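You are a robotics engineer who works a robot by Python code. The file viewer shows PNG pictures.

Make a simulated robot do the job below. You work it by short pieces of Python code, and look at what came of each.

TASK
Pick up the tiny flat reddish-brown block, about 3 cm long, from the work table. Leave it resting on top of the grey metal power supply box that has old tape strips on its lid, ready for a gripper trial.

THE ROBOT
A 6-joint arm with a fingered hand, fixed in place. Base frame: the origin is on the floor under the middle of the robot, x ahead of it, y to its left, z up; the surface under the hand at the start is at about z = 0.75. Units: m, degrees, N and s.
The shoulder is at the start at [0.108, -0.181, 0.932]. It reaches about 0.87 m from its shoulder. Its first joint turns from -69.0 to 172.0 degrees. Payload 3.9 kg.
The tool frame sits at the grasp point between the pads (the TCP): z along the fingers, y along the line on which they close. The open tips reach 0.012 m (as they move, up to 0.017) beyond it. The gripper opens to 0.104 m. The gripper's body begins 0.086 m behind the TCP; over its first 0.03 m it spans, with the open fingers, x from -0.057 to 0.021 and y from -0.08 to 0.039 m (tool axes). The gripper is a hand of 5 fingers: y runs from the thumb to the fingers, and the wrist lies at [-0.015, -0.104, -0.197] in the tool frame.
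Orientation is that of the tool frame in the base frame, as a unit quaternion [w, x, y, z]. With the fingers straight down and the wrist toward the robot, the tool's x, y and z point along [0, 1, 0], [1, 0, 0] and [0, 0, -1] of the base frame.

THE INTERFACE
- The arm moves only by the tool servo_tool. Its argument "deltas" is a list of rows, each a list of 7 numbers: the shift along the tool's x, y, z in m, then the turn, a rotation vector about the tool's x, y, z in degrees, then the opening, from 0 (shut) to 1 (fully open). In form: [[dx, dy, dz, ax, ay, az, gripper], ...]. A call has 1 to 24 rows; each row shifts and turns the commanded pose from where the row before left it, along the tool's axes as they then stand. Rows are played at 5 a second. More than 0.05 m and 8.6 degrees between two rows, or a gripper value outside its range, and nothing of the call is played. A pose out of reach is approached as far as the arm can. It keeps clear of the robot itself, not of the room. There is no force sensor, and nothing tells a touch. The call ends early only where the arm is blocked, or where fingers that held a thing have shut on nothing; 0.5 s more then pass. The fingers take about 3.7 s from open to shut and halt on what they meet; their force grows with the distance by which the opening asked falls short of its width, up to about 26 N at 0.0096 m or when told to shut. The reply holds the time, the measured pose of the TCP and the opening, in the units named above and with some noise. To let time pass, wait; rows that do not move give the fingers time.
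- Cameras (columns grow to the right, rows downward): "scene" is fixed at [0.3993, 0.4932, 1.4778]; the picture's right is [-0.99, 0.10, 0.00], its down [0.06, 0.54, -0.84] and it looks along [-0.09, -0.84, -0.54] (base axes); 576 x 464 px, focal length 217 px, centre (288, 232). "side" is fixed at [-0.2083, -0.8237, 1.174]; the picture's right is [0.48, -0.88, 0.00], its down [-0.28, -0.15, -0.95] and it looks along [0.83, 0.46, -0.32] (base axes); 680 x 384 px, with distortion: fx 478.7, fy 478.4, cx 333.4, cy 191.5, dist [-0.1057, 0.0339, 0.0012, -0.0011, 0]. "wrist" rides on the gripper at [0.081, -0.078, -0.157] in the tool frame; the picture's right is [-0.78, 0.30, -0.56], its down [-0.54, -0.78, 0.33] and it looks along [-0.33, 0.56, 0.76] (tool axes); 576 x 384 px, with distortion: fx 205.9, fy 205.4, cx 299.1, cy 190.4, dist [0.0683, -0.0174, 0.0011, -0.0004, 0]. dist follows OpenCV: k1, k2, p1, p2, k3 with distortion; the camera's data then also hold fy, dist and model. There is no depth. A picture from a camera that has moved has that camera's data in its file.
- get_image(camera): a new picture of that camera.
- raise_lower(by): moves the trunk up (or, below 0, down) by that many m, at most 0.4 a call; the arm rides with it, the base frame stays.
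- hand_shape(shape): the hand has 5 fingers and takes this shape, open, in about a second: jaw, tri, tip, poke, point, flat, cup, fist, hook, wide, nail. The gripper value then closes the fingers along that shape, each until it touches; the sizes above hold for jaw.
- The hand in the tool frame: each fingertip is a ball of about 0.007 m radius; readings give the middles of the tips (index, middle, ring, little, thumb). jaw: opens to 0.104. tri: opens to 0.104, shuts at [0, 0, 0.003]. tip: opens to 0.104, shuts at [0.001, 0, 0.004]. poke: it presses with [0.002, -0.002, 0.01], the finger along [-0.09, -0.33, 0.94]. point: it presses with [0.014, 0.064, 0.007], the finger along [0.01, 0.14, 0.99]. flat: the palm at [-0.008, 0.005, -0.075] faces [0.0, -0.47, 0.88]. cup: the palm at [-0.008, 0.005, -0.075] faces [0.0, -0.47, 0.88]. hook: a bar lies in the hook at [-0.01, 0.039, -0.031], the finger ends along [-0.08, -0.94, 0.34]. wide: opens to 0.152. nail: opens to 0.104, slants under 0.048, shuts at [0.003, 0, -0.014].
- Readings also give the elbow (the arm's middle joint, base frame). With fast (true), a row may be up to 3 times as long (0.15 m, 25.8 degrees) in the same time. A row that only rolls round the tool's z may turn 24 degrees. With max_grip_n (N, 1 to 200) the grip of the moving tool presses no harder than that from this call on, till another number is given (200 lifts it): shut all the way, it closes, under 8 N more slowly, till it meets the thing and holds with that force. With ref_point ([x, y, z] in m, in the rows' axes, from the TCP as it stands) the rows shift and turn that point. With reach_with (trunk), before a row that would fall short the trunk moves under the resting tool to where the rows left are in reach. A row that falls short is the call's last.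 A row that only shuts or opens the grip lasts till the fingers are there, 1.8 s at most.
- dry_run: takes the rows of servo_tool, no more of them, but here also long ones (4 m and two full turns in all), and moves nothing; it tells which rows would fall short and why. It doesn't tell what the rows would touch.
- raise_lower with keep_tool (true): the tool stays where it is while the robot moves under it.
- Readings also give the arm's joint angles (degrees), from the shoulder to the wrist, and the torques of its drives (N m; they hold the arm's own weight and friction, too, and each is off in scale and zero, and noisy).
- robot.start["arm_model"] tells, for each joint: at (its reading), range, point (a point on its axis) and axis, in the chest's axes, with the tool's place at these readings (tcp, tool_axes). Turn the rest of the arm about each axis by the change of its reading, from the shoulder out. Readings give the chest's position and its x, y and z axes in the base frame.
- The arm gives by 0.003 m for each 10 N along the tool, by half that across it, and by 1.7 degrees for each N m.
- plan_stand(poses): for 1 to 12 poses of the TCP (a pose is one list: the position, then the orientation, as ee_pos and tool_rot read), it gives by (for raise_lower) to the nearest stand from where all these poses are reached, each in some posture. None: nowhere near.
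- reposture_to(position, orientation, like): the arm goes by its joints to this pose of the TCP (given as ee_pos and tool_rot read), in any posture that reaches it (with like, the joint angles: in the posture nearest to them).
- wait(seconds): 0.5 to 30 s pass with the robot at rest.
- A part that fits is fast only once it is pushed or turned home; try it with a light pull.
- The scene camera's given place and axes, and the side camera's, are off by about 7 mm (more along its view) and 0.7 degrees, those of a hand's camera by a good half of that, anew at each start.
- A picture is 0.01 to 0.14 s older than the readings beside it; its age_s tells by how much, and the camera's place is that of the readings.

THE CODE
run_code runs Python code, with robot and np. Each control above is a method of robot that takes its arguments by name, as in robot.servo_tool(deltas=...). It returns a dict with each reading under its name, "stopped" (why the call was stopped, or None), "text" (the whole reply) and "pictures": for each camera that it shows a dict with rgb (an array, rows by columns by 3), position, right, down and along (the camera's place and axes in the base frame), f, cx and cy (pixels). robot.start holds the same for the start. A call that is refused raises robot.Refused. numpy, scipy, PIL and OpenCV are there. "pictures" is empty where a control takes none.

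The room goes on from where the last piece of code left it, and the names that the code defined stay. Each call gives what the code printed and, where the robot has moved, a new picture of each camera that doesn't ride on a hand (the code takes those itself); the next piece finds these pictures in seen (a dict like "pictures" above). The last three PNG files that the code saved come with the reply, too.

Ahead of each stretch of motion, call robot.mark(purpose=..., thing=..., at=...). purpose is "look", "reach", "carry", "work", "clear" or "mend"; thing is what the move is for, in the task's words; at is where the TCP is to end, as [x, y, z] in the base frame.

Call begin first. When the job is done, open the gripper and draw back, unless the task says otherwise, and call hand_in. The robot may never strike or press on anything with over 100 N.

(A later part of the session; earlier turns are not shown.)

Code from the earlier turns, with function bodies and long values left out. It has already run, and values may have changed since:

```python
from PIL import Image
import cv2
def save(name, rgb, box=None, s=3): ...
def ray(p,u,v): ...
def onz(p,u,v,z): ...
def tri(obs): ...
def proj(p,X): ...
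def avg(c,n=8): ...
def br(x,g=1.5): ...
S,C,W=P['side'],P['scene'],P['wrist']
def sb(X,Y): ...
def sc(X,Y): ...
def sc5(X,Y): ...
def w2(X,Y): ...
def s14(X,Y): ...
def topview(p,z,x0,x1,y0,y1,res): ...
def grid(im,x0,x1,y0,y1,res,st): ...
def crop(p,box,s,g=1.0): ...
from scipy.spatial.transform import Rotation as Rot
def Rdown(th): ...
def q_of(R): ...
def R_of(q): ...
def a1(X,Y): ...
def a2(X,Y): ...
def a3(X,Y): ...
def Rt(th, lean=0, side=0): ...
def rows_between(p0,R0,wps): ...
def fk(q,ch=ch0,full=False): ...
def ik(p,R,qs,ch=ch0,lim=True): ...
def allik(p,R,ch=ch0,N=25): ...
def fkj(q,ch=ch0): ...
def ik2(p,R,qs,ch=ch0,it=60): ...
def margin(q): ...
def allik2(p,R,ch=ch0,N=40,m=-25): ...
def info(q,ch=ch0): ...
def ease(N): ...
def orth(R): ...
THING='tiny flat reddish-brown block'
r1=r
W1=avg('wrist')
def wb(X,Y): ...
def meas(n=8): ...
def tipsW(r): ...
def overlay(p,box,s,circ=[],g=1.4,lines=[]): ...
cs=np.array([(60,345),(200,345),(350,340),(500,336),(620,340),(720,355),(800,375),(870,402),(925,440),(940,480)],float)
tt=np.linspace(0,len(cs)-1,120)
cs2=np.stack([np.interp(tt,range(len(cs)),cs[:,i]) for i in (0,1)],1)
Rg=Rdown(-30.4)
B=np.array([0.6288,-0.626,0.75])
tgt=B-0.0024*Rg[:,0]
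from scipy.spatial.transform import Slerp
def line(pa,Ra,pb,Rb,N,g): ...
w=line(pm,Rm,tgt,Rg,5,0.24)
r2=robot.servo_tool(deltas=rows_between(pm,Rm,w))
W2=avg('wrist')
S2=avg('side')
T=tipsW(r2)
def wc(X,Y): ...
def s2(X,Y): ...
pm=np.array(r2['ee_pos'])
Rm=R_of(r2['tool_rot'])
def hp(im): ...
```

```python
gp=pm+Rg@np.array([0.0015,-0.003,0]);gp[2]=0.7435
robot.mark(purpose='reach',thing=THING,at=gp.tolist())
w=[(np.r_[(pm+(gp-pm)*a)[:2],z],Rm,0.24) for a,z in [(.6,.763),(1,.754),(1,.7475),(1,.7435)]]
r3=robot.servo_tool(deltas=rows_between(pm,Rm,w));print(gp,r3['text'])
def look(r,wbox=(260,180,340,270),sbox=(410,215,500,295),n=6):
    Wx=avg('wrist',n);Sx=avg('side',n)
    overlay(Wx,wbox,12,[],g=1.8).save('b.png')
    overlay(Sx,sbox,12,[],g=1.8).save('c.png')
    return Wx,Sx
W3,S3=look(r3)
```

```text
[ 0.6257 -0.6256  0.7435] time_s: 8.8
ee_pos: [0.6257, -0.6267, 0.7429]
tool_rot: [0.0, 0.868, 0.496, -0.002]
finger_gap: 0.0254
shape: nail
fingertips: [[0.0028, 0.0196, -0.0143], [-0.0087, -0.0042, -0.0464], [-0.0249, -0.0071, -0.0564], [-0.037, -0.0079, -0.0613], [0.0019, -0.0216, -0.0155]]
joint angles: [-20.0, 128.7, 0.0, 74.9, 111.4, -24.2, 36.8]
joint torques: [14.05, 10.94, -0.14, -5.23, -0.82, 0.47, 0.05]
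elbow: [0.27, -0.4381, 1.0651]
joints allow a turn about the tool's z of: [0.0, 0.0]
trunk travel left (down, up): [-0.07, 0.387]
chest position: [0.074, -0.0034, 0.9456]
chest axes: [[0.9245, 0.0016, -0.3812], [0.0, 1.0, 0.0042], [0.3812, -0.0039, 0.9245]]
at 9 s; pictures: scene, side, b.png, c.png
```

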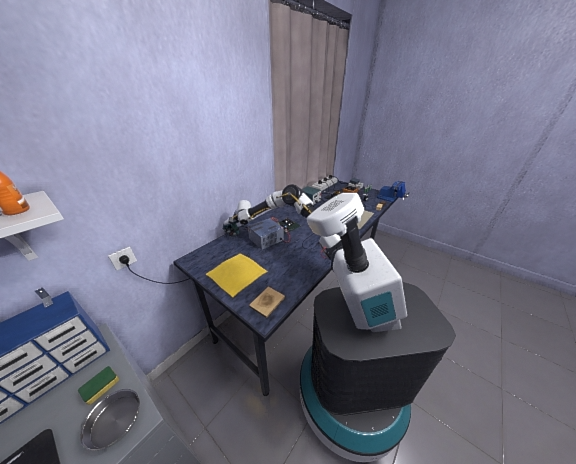

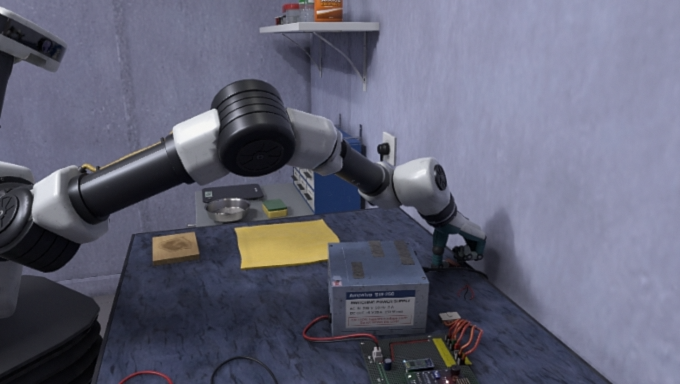

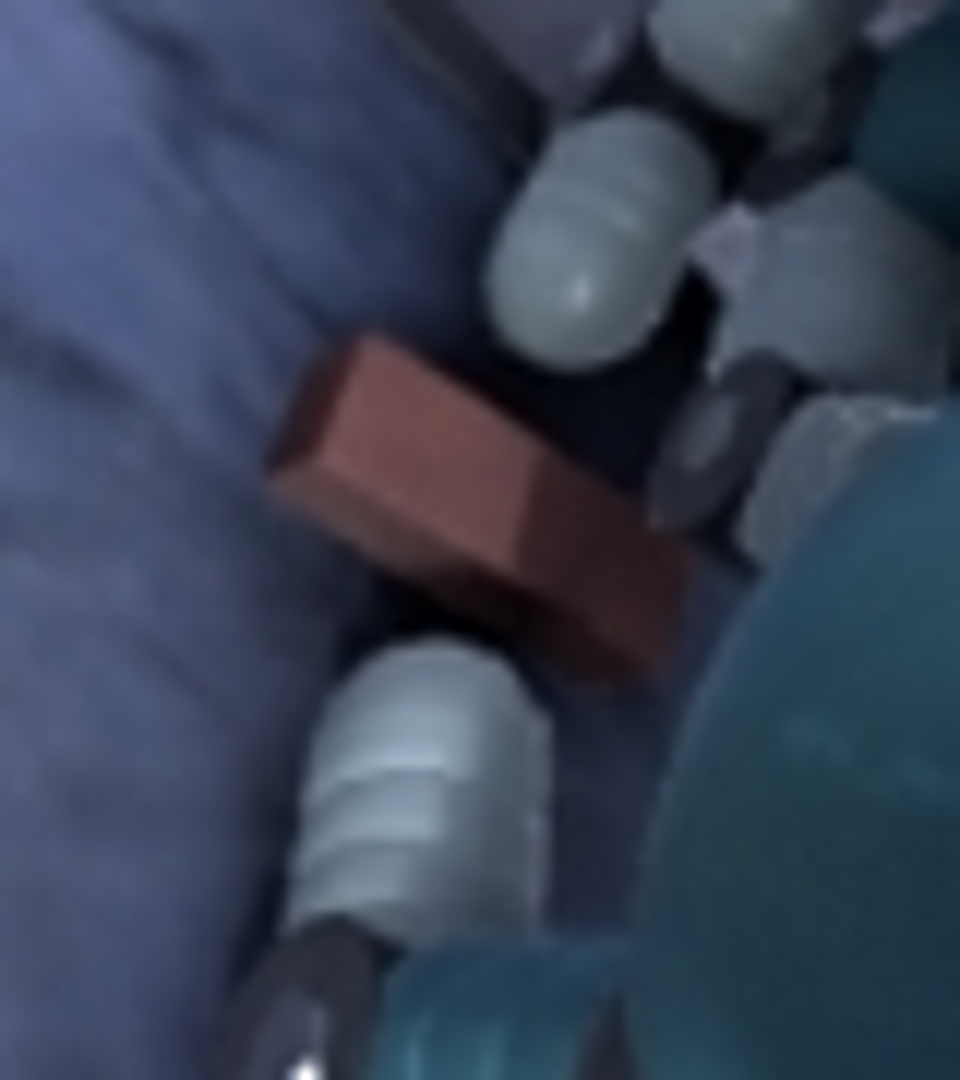

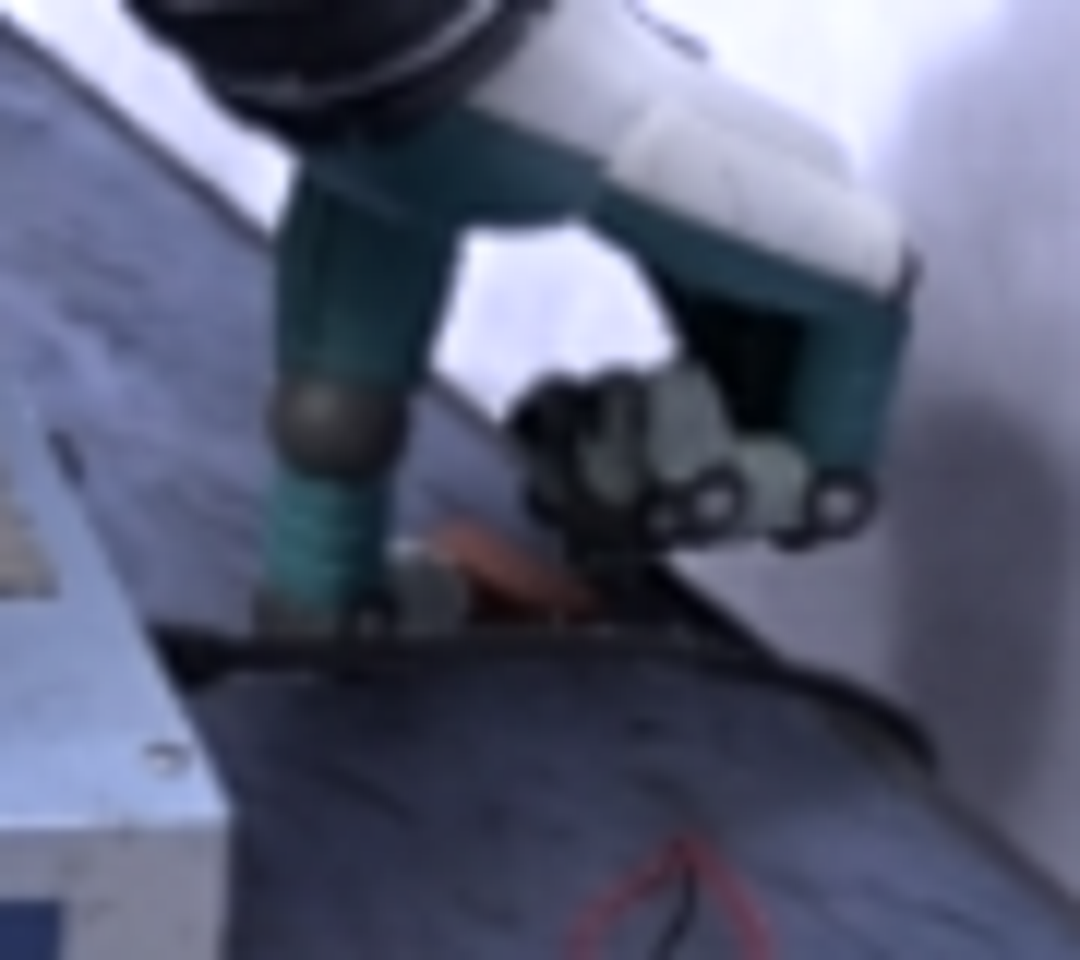

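```python
robot.mark(purpose='reach',thing=THING,at=[0.6257,-0.6267,0.741])
r4=robot.servo_tool(deltas=[[0,0,0.002,0,0,0,0.24]]);print(r4['text'])
W4,S4=look(r4)
```

```text
time_s: 9.5
ee_pos: [0.6259, -0.6266, 0.7423]
tool_rot: [0.001, 0.868, 0.496, -0.001]
finger_gap: 0.0261
shape: nail
fingertips: [[0.0023, 0.0203, -0.0135], [-0.0087, -0.0042, -0.0464], [-0.0249, -0.0071, -0.0564], [-0.037, -0.0079, -0.0613], [0.0019, -0.0216, -0.0155]]
joint angles: [-20.1, 128.5, 0.0, 75.0, 110.9, -24.0, 37.3]
joint torques: [11.96, 10.75, -0.03, -4.56, -0.6, 0.22, -0.02]
elbow: [0.27, -0.4381, 1.0651]
joints allow a turn about the tool's z of: [0.0, 0.0]
trunk travel left (down, up): [-0.07, 0.387]
chest position: [0.0737, -0.0031, 0.9457]
chest axes: [[0.9246, 0.0015, -0.3808], [0.0, 1.0, 0.0039], [0.3808, -0.0036, 0.9246]]
at 9 s; pictures: scene, side, b.png, c.png
```

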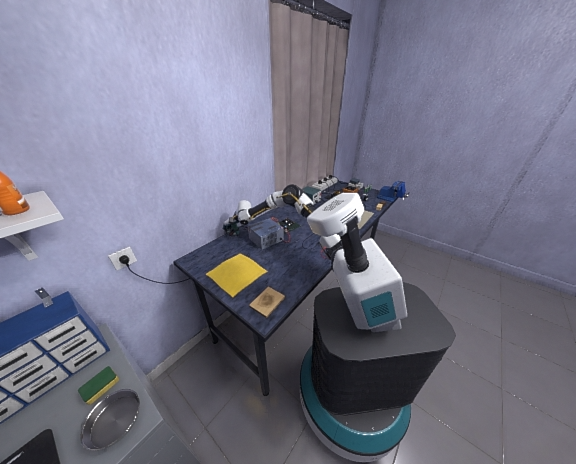

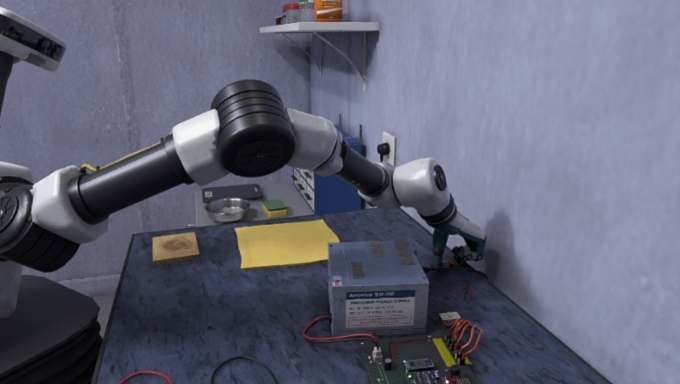

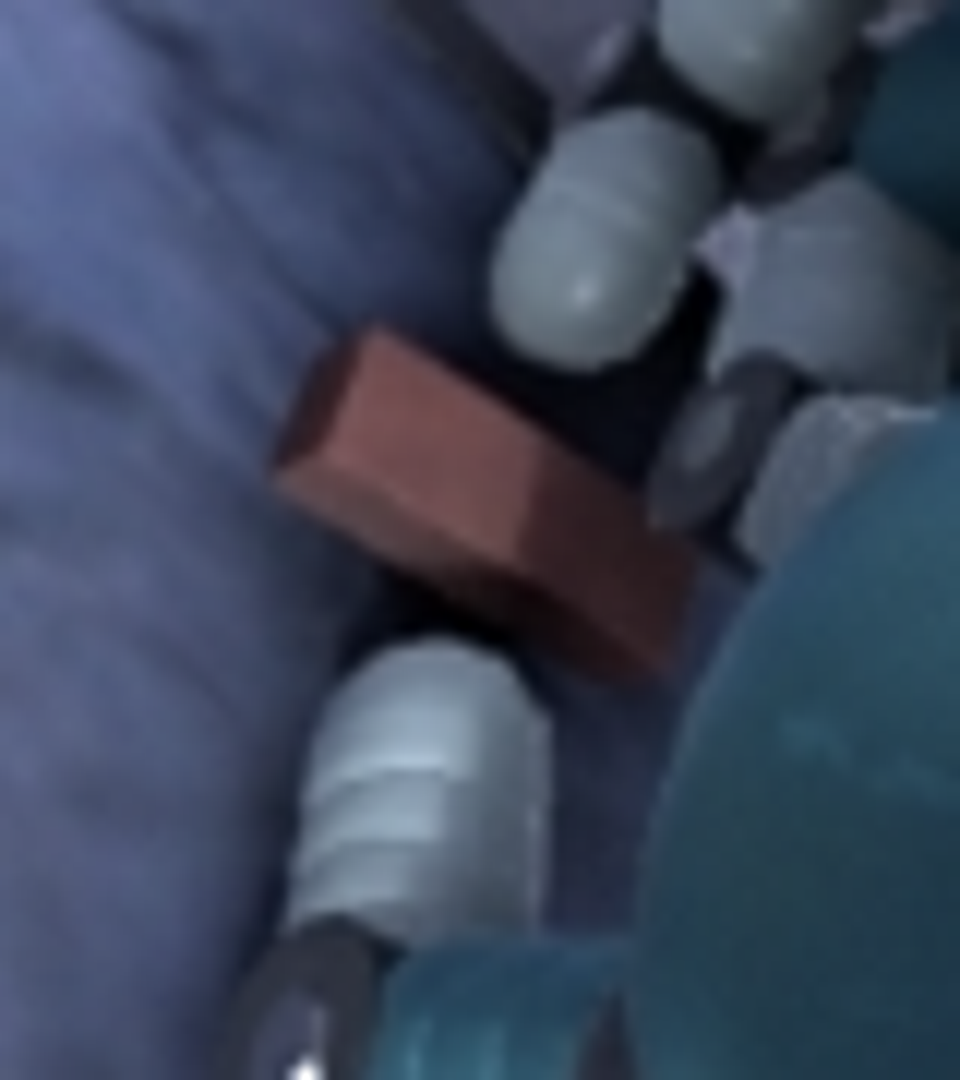

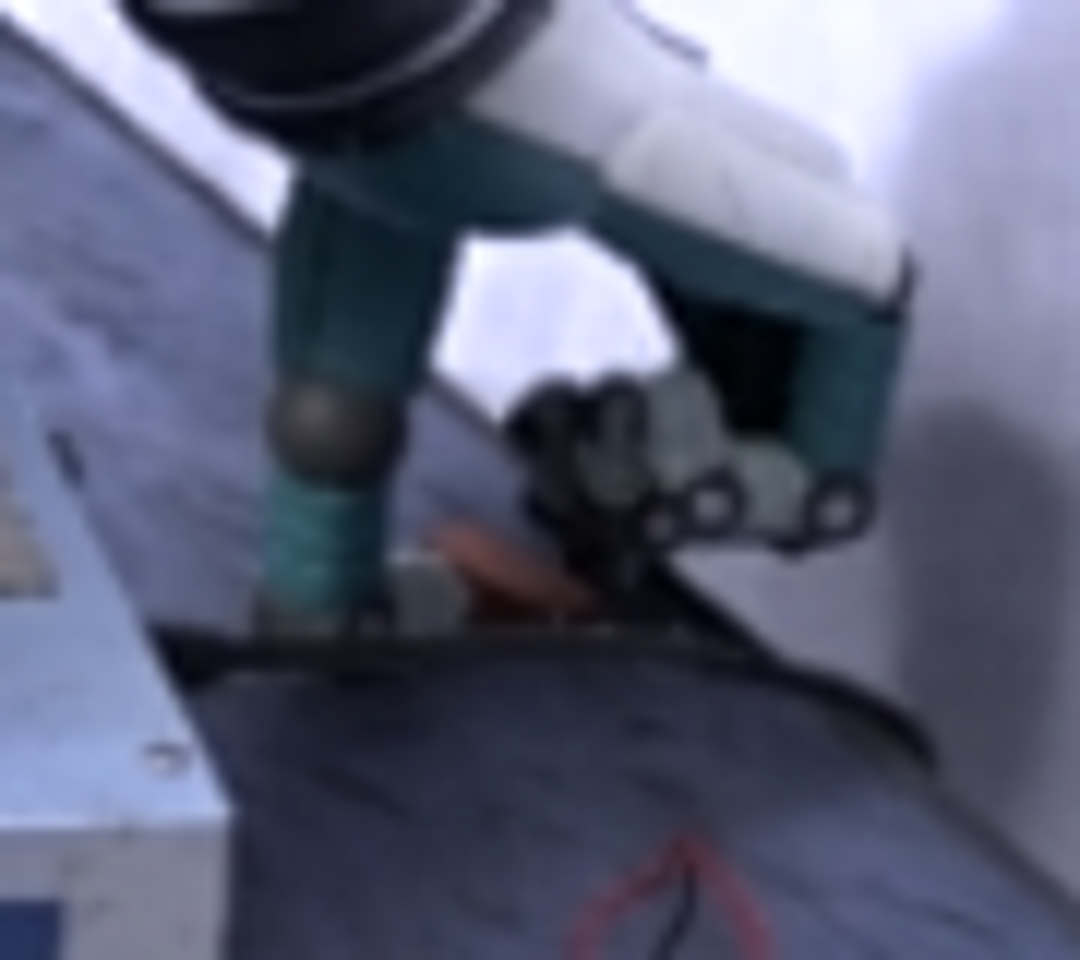

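```python
robot.mark(purpose='reach',thing=THING,at=[0.6259,-0.6266,0.742])
r5=robot.servo_tool(deltas=[[0,0,0,0,0,0,0]],max_grip_n=5);print(r5['text'])
W5,S5=look(r5)
```

```text
time_s: 11.2
ee_pos: [0.6258, -0.6267, 0.7422]
tool_rot: [0.001, 0.868, 0.496, -0.001]
finger_gap: 0.0083
shape: nail
fingertips: [[0.0039, 0.0099, -0.0141], [-0.0088, -0.0039, -0.0528], [-0.0249, -0.0071, -0.0597], [-0.0354, -0.0081, -0.0663], [0.0035, -0.0128, -0.016]]
joint angles: [-20.1, 128.5, 0.0, 75.0, 110.9, -24.0, 37.3]
joint torques: [12.36, 10.91, -0.07, -4.44, -0.67, 0.18, 0.0]
elbow: [0.2678, -0.4427, 1.0643]
joints allow a turn about the tool's z of: [0.0, 0.0]
trunk travel left (down, up): [-0.07, 0.387]
chest position: [0.0737, -0.0031, 0.9457]
chest axes: [[0.9246, 0.0015, -0.3809], [0.0, 1.0, 0.0039], [0.3809, -0.0036, 0.9246]]
at 11 s; pictures: scene, side, b.png, c.png
```

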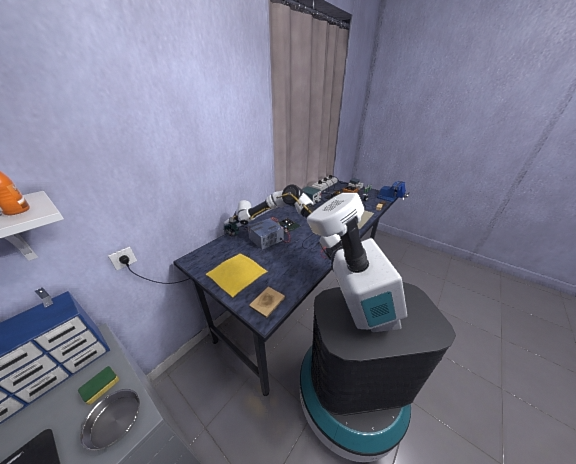

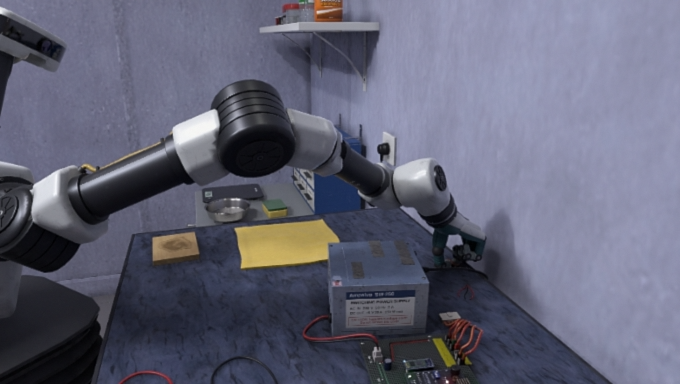

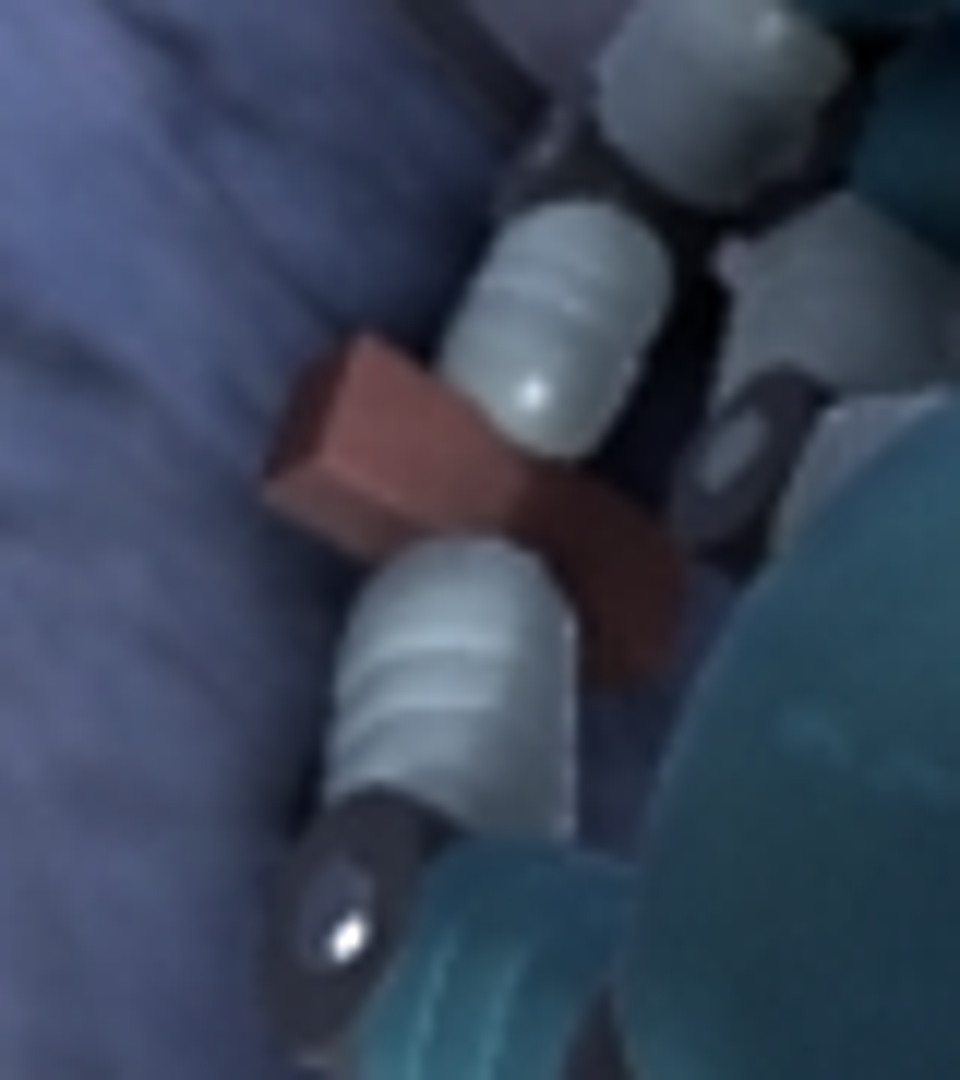

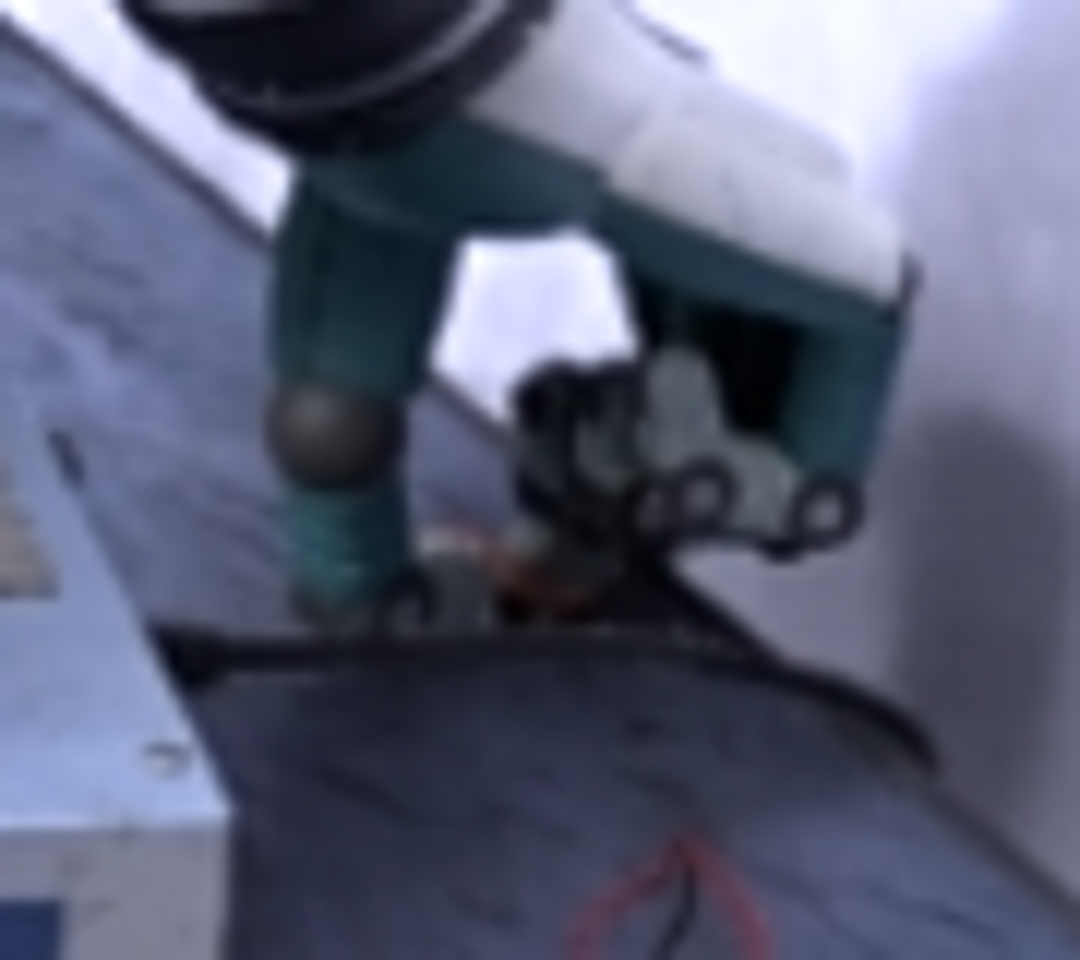

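```python
robot.mark(purpose='carry',thing=THING,at=[0.435,-0.555,0.829])
r6=robot.servo_tool(deltas=[[0,0,-0.008,0,0,0,0]]*4);print(r6['text'])
W6,S6=look(r6)
```

```text
time_s: 13.1
ee_pos: [0.6256, -0.6259, 0.7722]
tool_rot: [0.0, 0.868, 0.496, -0.003]
finger_gap: 0.0064
shape: nail
fingertips: [[0.004, 0.0089, -0.0131], [-0.0083, -0.0021, -0.0565], [-0.0257, -0.0068, -0.0637], [-0.0367, -0.0074, -0.0689], [0.0022, -0.0128, -0.0153]]
joint angles: [-16.8, 129.5, 0.0, 74.1, 114.7, -27.8, 33.4]
joint torques: [13.61, 12.63, -0.01, -6.13, -0.82, 0.69, 0.02]
elbow: [0.2641, -0.4382, 1.0784]
joints allow a turn about the tool's z of: [60.0, 0.0]
trunk travel left (down, up): [-0.07, 0.387]
chest position: [0.074, -0.0034, 0.9456]
chest axes: [[0.9245, 0.0016, -0.3812], [0.0, 1.0, 0.0042], [0.3812, -0.0039, 0.9245]]
at 13 s; pictures: scene, side, b.png, c.png
```

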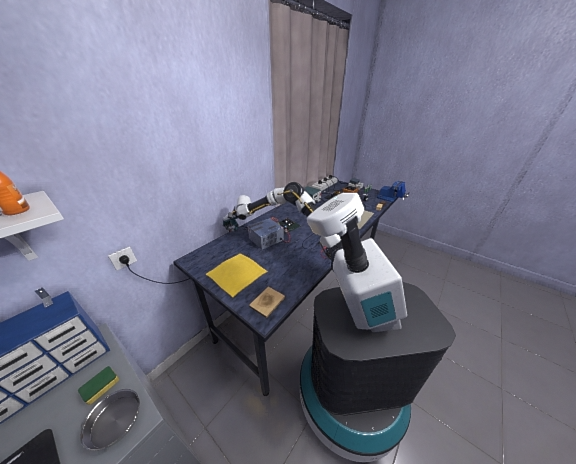

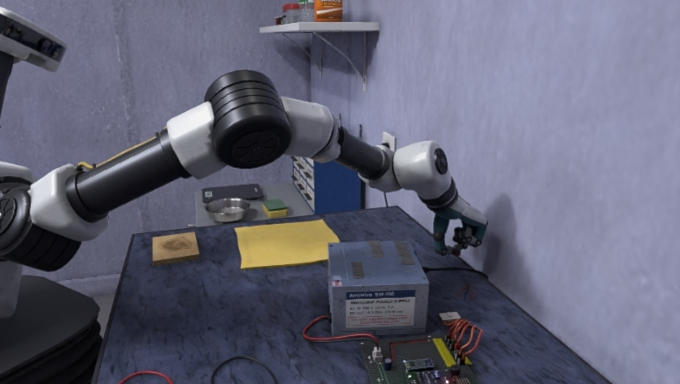

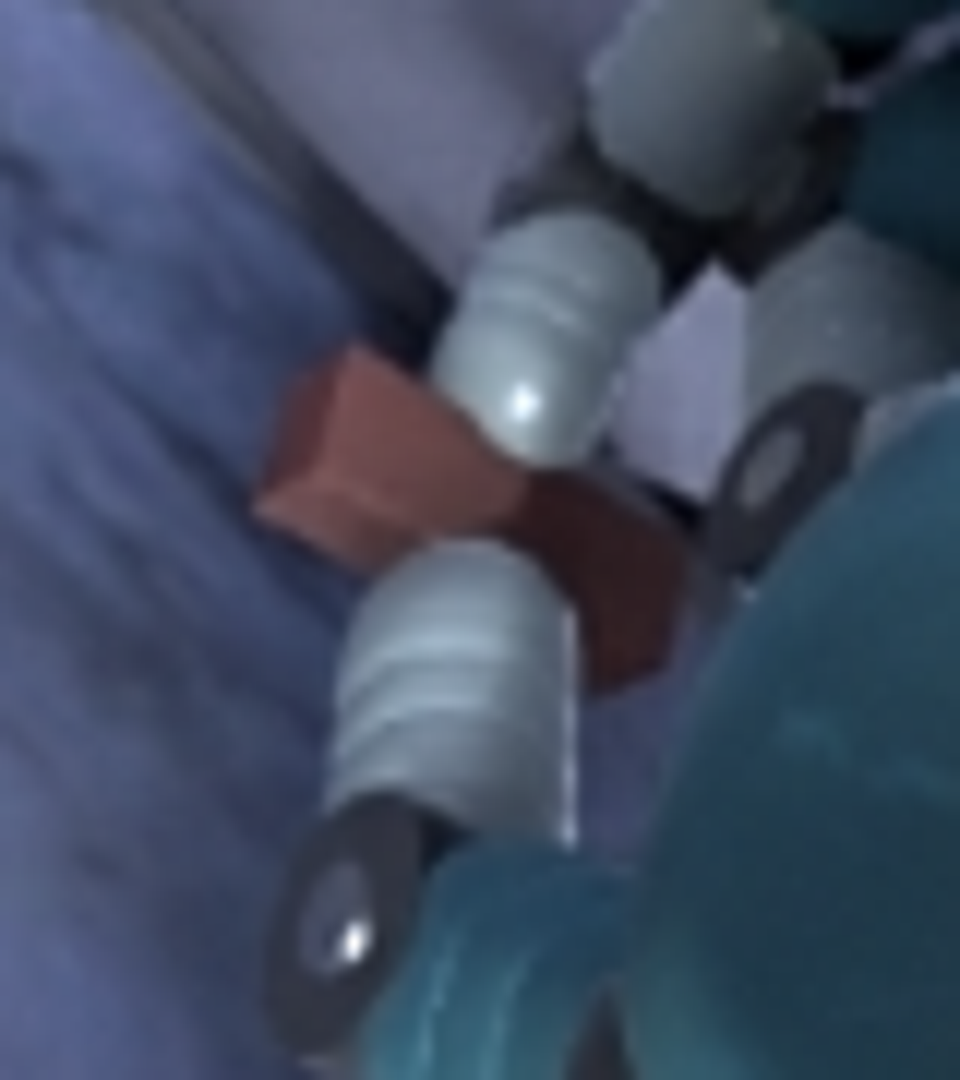

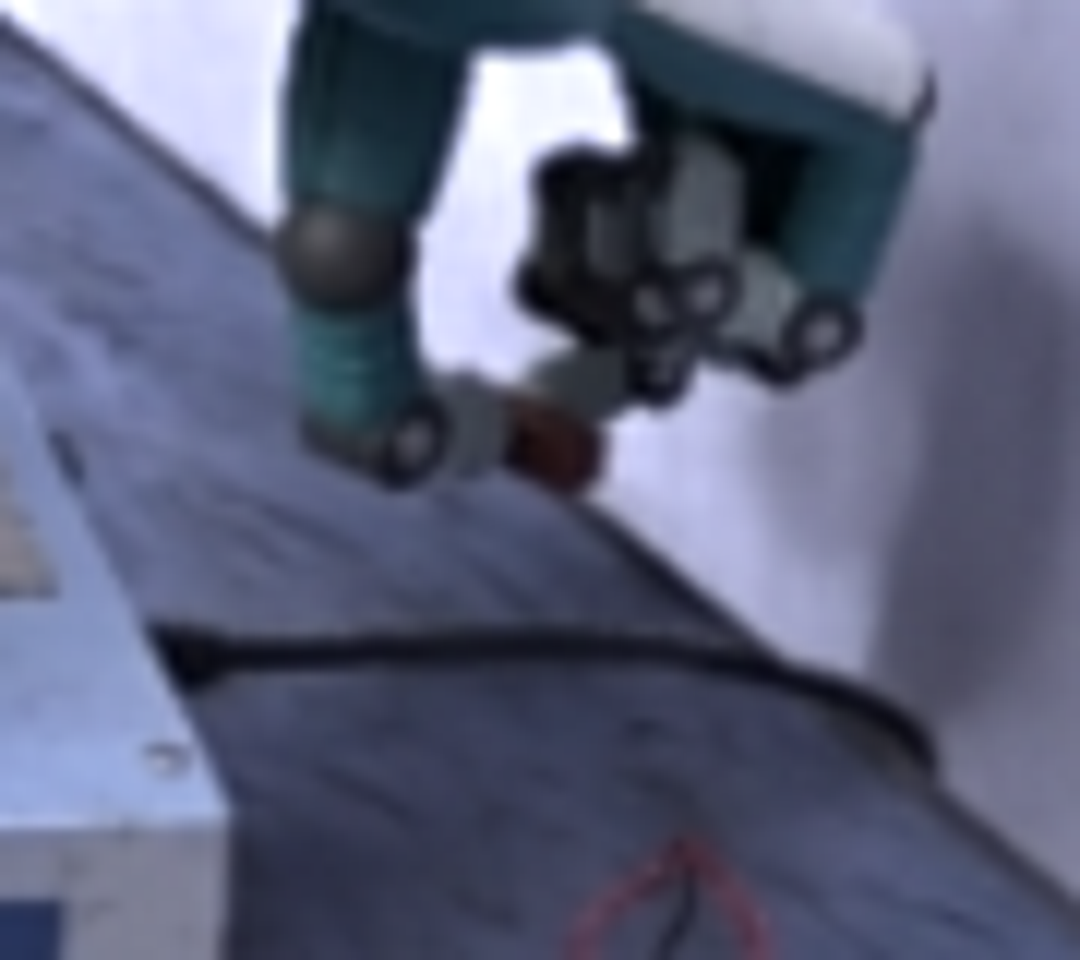

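```python
for k,(X,Y) in {'A':(192,174),'B':(513,162),'C':(596,332),'D':(209,347)}.items():
    print(k,onz(S,280+X/4+.5,200+Y/4-3.3,.836))
print('A',onz(*w2(592,389),.836),'B',onz(W1,425/2+1,669/2+1,.836),onz(W1,425/2+1,669/2+1,.75),onz(W1,484/2+1,710/2+1,.836))
pm=np.array(r6['ee_pos']);Rm=R_of(r6['tool_rot'])
PL=np.array([0.435,-0.553,0.846]);TH=-118
cp=np.array([pm,pm+[0,0,.11],[0.60,-0.61,0.89],[PL[0]+.015,PL[1]-.004,.895],PL])
from math import comb
def bez(cp,s):
    m=len(cp)-1;return sum(comb(m,i)*s**i*(1-s)**(m-i)*cp[i] for i in range(m+1))
N=22;car=[];q=np.array(r6['joint angles'])
for i,s in enumerate(ease(N)):
    u=np.clip(((i+1)/N-.12)/.82,0,1);u=0.4*u+0.6*(3*u*u-2*u**3)
    car.append((bez(cp,s),Rdown(-30.5+(TH+30.5)*u),0))
    q,e=ik2(car[-1][0],car[-1][1],q);print(round(e,3),info(q))
rows=np.array(rows_between(pm,Rm,car));print(np.linalg.norm(rows[:,:3],axis=1).max(),np.linalg.norm(rows[:,3:6],axis=1).max())
print(robot.dry_run(deltas=rows_between(pm,Rm,car+[(PL-[0,0,.022],Rdown(TH),0),(PL+[0.01,0.02,.11],Rdown(TH),0)]))['text'])
```

```text
A [ 0.442  -0.4544  0.836 ]
B [ 0.5199 -0.5704  0.836 ]
C [ 0.3918 -0.6502  0.836 ]
D [ 0.3157 -0.5328  0.836 ]
A [ 0.4437 -0.4483  0.836 ] B [ 0.5401 -0.5504  0.836 ] [ 0.5219 -0.5713  0.75  ] [ 0.5233 -0.5707  0.836 ]
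0.0 p [ 0.626 -0.626  0.781] z [ 0.  0. -1.] yaw -30 det 0.228 smin 0.086 q [-18. 131.   0.  71. 120. -28.  29.]
0.0 p [ 0.625 -0.626  0.792] z [ 0.  0. -1.] yaw -30 det 0.241 smin 0.090 q [-17. 131.   0.  71. 121. -30.  28.]
0.0 p [ 0.624 -0.625  0.804] z [ 0.  0. -1.] yaw -31 det 0.259 smin 0.096 q [-15. 131.   0.  71. 121. -31.  29.]
0.0 p [ 0.623 -0.624  0.817] z [ 0.  0. -1.] yaw -34 det 0.287 smin 0.105 q [-13. 131.   0.  72. 117. -33.  34.]
0.0 p [ 0.62  -0.623  0.83 ] z [ 0.  0. -1.] yaw -38 det 0.322 smin 0.117 q [-11. 131.   0.  74. 112. -36.  41.]
0.0 p [ 0.615 -0.621  0.842] z [ 0.  0. -1.] yaw -42 det 0.362 smin 0.132 q [ -9. 131.   0.  76. 107. -39.  48.]
0.0 p [ 0.609 -0.618  0.853] z [ 0.  0. -1.] yaw -47 det 0.406 smin 0.149 q [ -7. 131.   0.  78. 103. -43.  56.]
0.0 p [ 0.6   -0.614  0.862] z [ 0.  0. -1.] yaw -52 det 0.450 smin 0.168 q [ -4. 131.   0.  81.  98. -47.  64.]
0.0 p [ 0.589 -0.61   0.87 ] z [ 0.  0. -1.] yaw -58 det 0.489 smin 0.187 q [ -2. 131.   0.  84.  95. -52.  72.]
0.0 p [ 0.576 -0.604  0.875] z [ 0.  0. -1.] yaw -64 det 0.519 smin 0.204 q [  1. 130.   0.  87.  92. -58.  79.]
0.0 p [ 0.56  -0.598  0.879] z [ 0.  0. -1.] yaw -70 det 0.536 smin 0.218 q [  3. 129.   0.  91.  90. -63.  87.]
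0.0 p [ 0.543 -0.592  0.881] z [ 0.  0. -1.] yaw -76 det 0.539 smin 0.229 q [  6. 129.   0.  94.  88. -69.  94.]
0.0 p [ 0.525 -0.585  0.882] z [ 0.  0. -1.] yaw -83 det 0.528 smin 0.233 q [  8. 128.   0.  97.  87. -75. 100.]
0.0 p [ 0.508 -0.578  0.881] z [ 0.  0. -1.] yaw -89 det 0.507 smin 0.233 q [ 11. 126.   0. 100.  87. -80. 107.]
0.0 p [ 0.491 -0.572  0.878] z [ 0.  0. -1.] yaw -95 det 0.478 smin 0.229 q [ 12. 125.   0. 103.  87. -86. 113.]
0.0 p [ 0.476 -0.567  0.875] z [ 0.  0. -1.] yaw -100 det 0.449 smin 0.222 q [ 14. 124.   0. 105.  88. -90. 118.]
0.0 p [ 0.463 -0.562  0.87 ] z [ 0.  0. -1.] yaw -105 det 0.421 smin 0.215 q [ 15. 123.   0. 107.  88. -94. 124.]
0.0 p [ 0.452 -0.559  0.865] z [ 0.  0. -1.] yaw -110 det 0.399 smin 0.209 q [ 15. 122.   0. 108.  89. -97. 128.]
0.0 p [ 0.445 -0.556  0.86 ] z [ 0.  0. -1.] yaw -113 det 0.384 smin 0.204 q [ 15. 122.   0. 109.  91. -99. 132.]
0.0 p [ 0.439 -0.554  0.855] z [ 0.  0. -1.] yaw -116 det 0.375 smin 0.201 q [  15.  121.    0.  109.   91. -100.  135.]
0.0 p [ 0.436 -0.553  0.85 ] z [ 0.  0. -1.] yaw -118 det 0.365 smin 0.197 q [  15.  121.    0.  109.   92. -100.  137.]
0.0 p [ 0.435 -0.553  0.846] z [ 0.  0. -1.] yaw -118 det 0.350 smin 0.190 q [  15.  120.    0.  110.   91. -101.  137.]
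0.018993971831064473 6.299587678925641
every row is in reach
fingertips at the last pose, as now bent (base frame): [[0.444, -0.543, 0.969], [0.438, -0.527, 1.013], [0.425, -0.516, 1.02], [0.415, -0.51, 1.025], [0.453, -0.523, 0.971]]
at 13 s; pictures: scene, side
```

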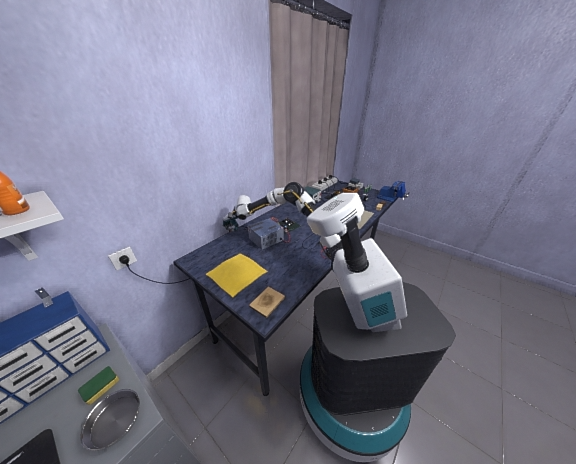

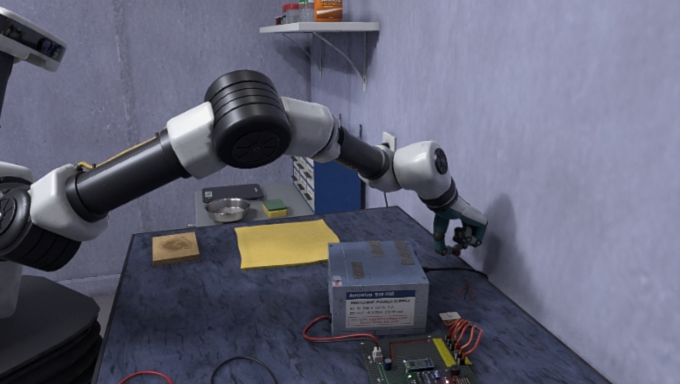

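```python
Sc=dict(S);Sc['cy']=S['cy']+3.3;Sc['cx']=S['cx']-.5
a=(0.29,0.55,-0.68,-0.42,.0003)
Image.fromarray(grid(topview(Sc,.836,*a),*a,.02)).save('a.png')
```

```text
at 13 s; pictures: a.png
```

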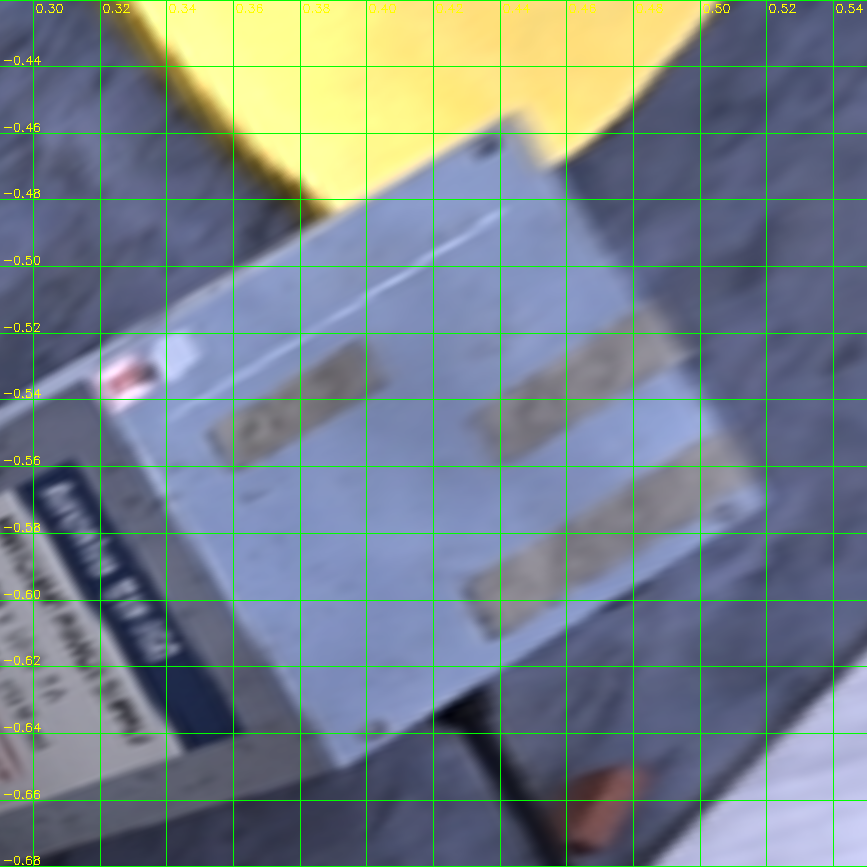

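```python
PL=np.array([0.425,-0.572,0.843]);TH=-122
cp=np.array([pm,pm+[0,0,.11],[0.60,-0.615,0.885],[PL[0]+.012,PL[1]-.003,.89],PL])
N=20;car=[];q=np.array(r6['joint angles'])
for i,s in enumerate(ease(N)):
    u=np.clip(((i+1)/N-.1)/.84,0,1);u=0.4*u+0.6*(3*u*u-2*u**3)
    car.append((bez(cp,s),Rdown(-30.5+(TH+30.5)*u),0))
    q,e=ik2(car[-1][0],car[-1][1],q)
print(info(q))
rows=np.array(rows_between(pm,Rm,car));print(np.linalg.norm(rows[:,:3],axis=1).max(),np.linalg.norm(rows[:,3:6],axis=1).max())
t=robot.dry_run(deltas=rows_between(pm,Rm,car+[(PL-[0,0,.022],Rdown(TH),0),(PL+[0.0,0.0,.12],Rdown(TH),0)]))['text'];print(t)
if t.startswith('every row'):
    robot.mark(purpose='carry',thing=THING,at=[0.425,-0.572,0.829])
    r7=robot.servo_tool(deltas=rows.tolist());print(r7['text'])
    W7,S7=look(r7,sbox=(335,205,425,285))
    save('a.png',br(W7['rgb'],1.2),None,2)
```

```text
p [ 0.425 -0.572  0.843] z [ 0.  0. -1.] yaw -122 det 0.322 smin 0.172 q [  17.  116.    0.  107.   89. -105.  138.]
0.021588989269824225 7.073873299319725
every row is in reach
fingertips at the last pose, as now bent (base frame): [[0.423, -0.583, 0.976], [0.418, -0.565, 1.02], [0.406, -0.554, 1.027], [0.397, -0.547, 1.032], [0.433, -0.563, 0.978]]
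time_s: 17.6
ee_pos: [0.4235, -0.5731, 0.844]
tool_rot: [0.001, 0.961, -0.275, 0.001]
finger_gap: 0.0069
shape: nail
fingertips: [[0.0044, 0.0091, -0.0143], [-0.0083, -0.0021, -0.0565], [-0.0255, -0.005, -0.0644], [-0.0373, -0.0059, -0.0691], [0.0022, -0.0128, -0.0153]]
joint angles: [18.4, 114.7, 0.0, 109.0, 87.8, -106.8, 138.5]
joint torques: [7.82, 14.98, -0.16, -2.96, -1.11, -0.43, -0.02]
elbow: [0.1485, -0.4838, 1.0664]
joints allow a turn about the tool's z of: [60.0, -10.0]
trunk travel left (down, up): [-0.07, 0.387]
chest position: [0.0732, -0.0033, 0.9457]
chest axes: [[0.9248, 0.0015, -0.3804], [0.0, 1.0, 0.0041], [0.3804, -0.0038, 0.9248]]
at 18 s; pictures: scene, side, b.png, c.png, a.png
```

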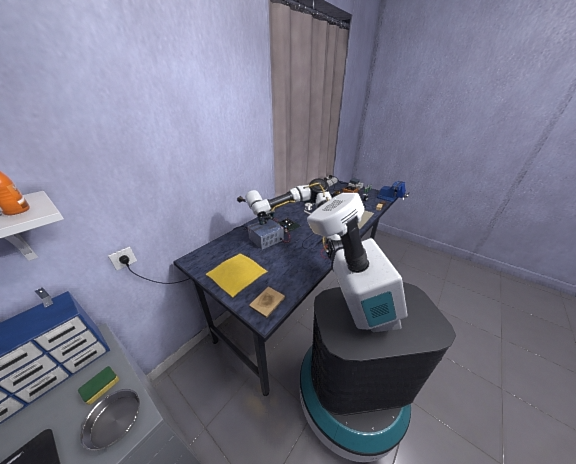

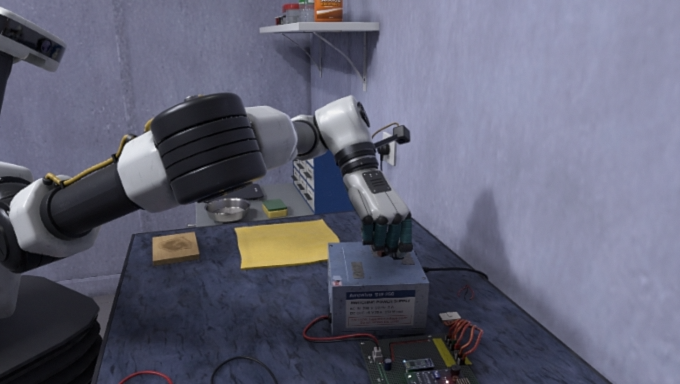

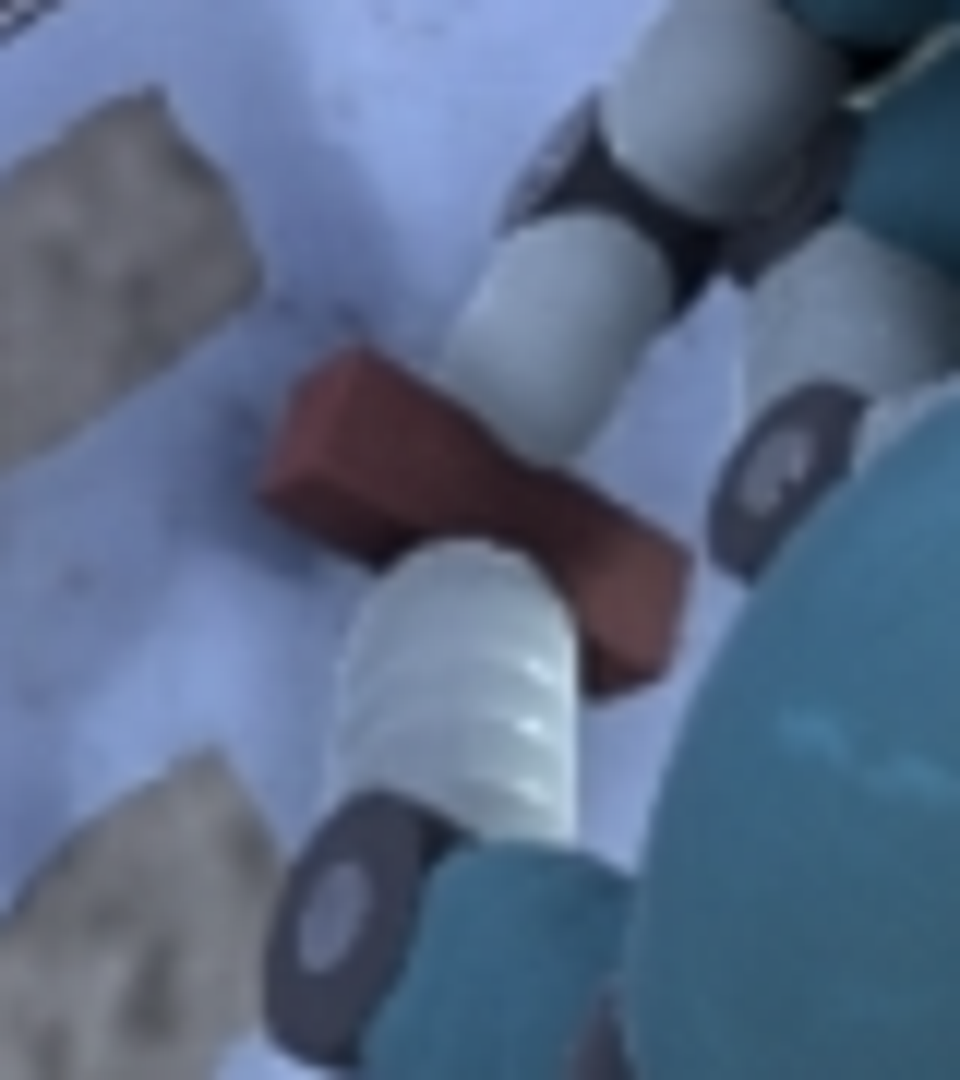

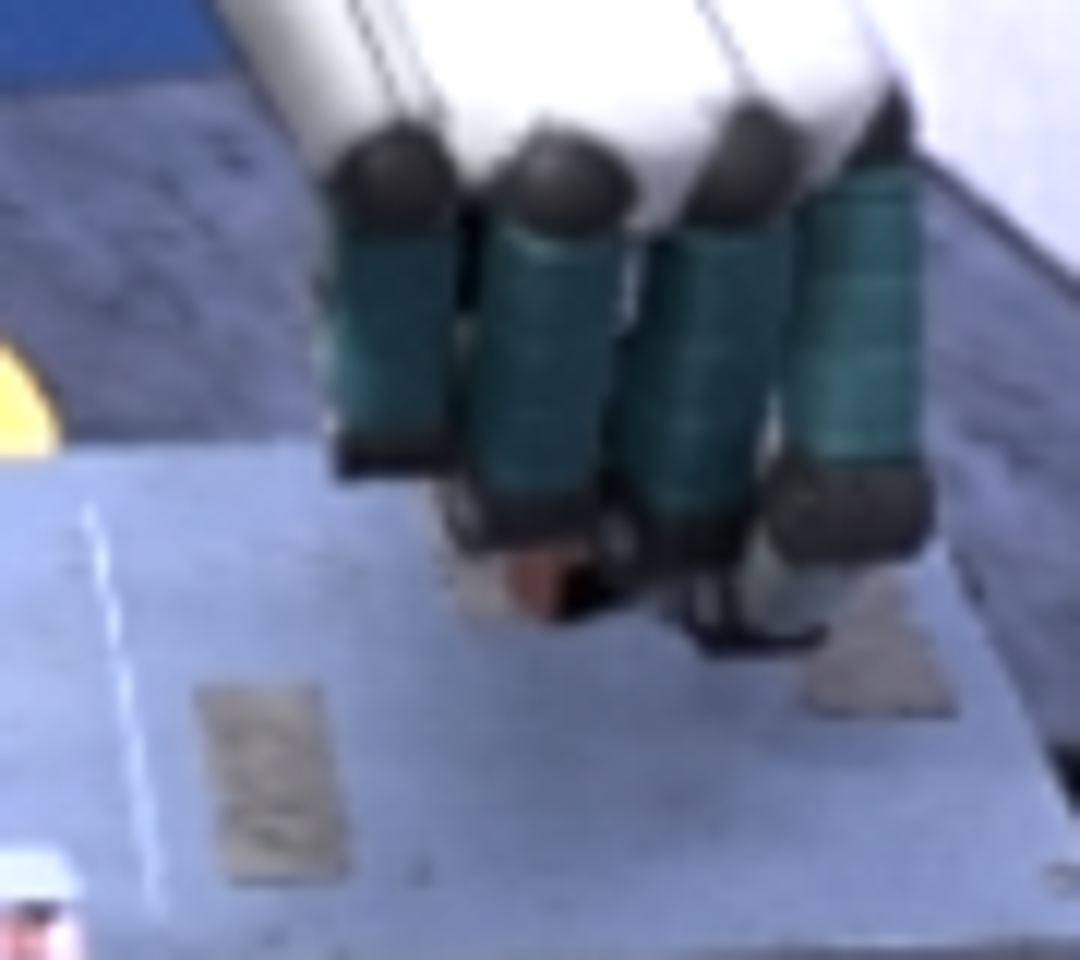

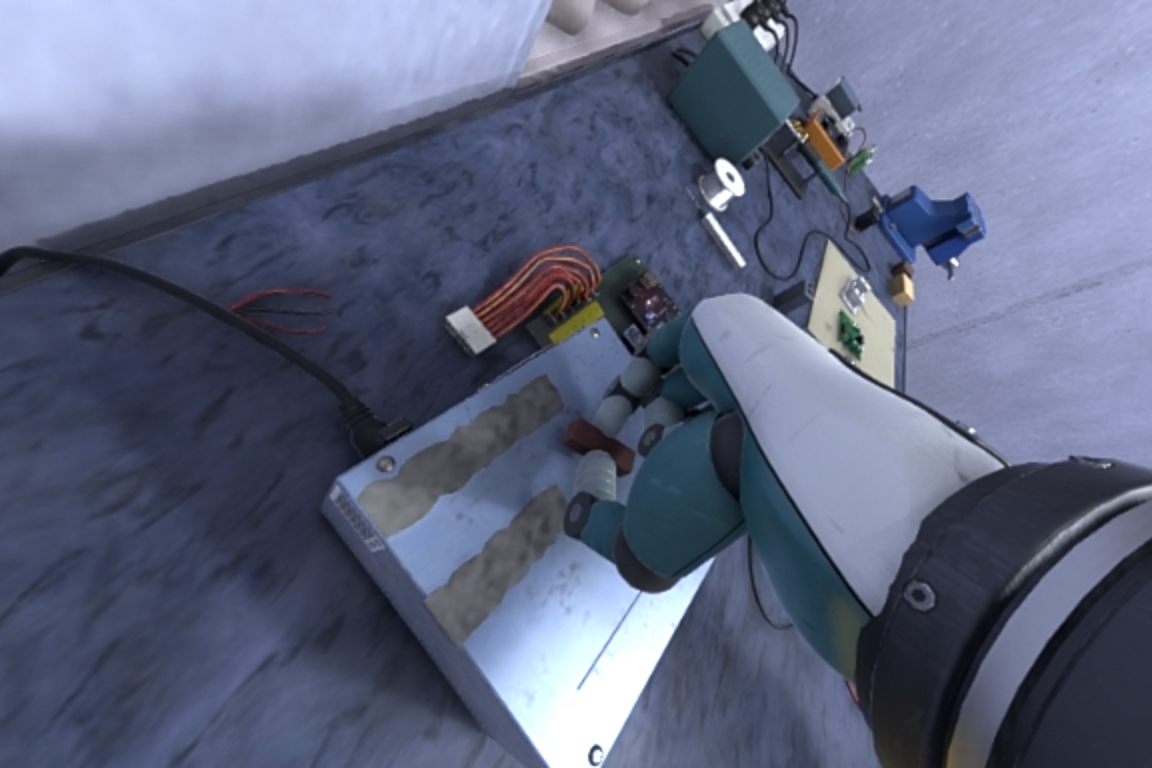

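```python
def w7(X,Y): return (W7,260+X/12,180+Y/12)
def s7(X,Y): return (S7,335+X/12,205+Y/12)
for a,b in [(w7(158,90),s7(955,714)),(w7(265,290),s7(812,714)),((W7,595/2,333/2),s7(1065,878)),((W7,338/2,477/2),sb(513,162)),(w7(600,700),s7(545,622))]:
    print(*tri([a,b]))
print(*tri([(W5,260+262/12,180+492/12),s14(355,262)]),*tri([(W4,260+272/12,180+470/12),s14(355,262)]))
print(*tri([(W7,338/2,477/2),(W1,484/2,710/2)]))
```

```text
[ 0.4361 -0.614   0.8318] [0.0022, 0.0022]
[ 0.4282 -0.5972  0.8311] [0.0021, 0.0021]
[ 0.4015 -0.641   0.8318] [0.0024, 0.0024]
[ 0.5203 -0.5724  0.8302] [0.0026, 0.0026]
[ 0.4118 -0.5629  0.8436] [0.0009, 0.0009]
[ 0.6342 -0.6101  0.7431] [0.0006, 0.0006] [ 0.6355 -0.6104  0.7431] [0.0014, 0.0014]
[ 0.5202 -0.5756  0.8218] [0.0007, 0.0007]
at 18 s; pictures: none, as the robot has not moved
```

```python
robot.mark(purpose='carry',thing=THING,at=[0.4235,-0.573,0.829])
r8=robot.servo_tool(deltas=[[0,0,d,0,0,0,0] for d in (.006,.0045,.003,.0015)]);print(r8['text'])
W8,S8=look(r8,sbox=(335,205,425,285))
```

```text
time_s: 18.7
ee_pos: [0.4234, -0.5711, 0.8289]
tool_rot: [0.002, 0.961, -0.275, 0.001]
finger_gap: 0.0074
shape: nail
fingertips: [[0.0044, 0.0091, -0.0143], [-0.0083, -0.0021, -0.0565], [-0.0255, -0.005, -0.0644], [-0.0373, -0.0059, -0.0691], [0.0022, -0.0128, -0.0153]]
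joint angles: [17.5, 112.8, 0.0, 109.6, 86.0, -106.8, 139.5]
joint torques: [8.41, 13.57, -0.21, -2.0, -1.0, -0.43, 0.05]
elbow: [0.1474, -0.4875, 1.0597]
joints allow a turn about the tool's z of: [60.0, -10.0]
trunk travel left (down, up): [-0.07, 0.387]
chest position: [0.0734, -0.0041, 0.9452]
chest axes: [[0.9249, 0.0014, -0.3801], [0.0, 1.0, 0.0039], [0.3801, -0.0036, 0.9249]]
at 19 s; pictures: scene, side, b.png, c.png
```

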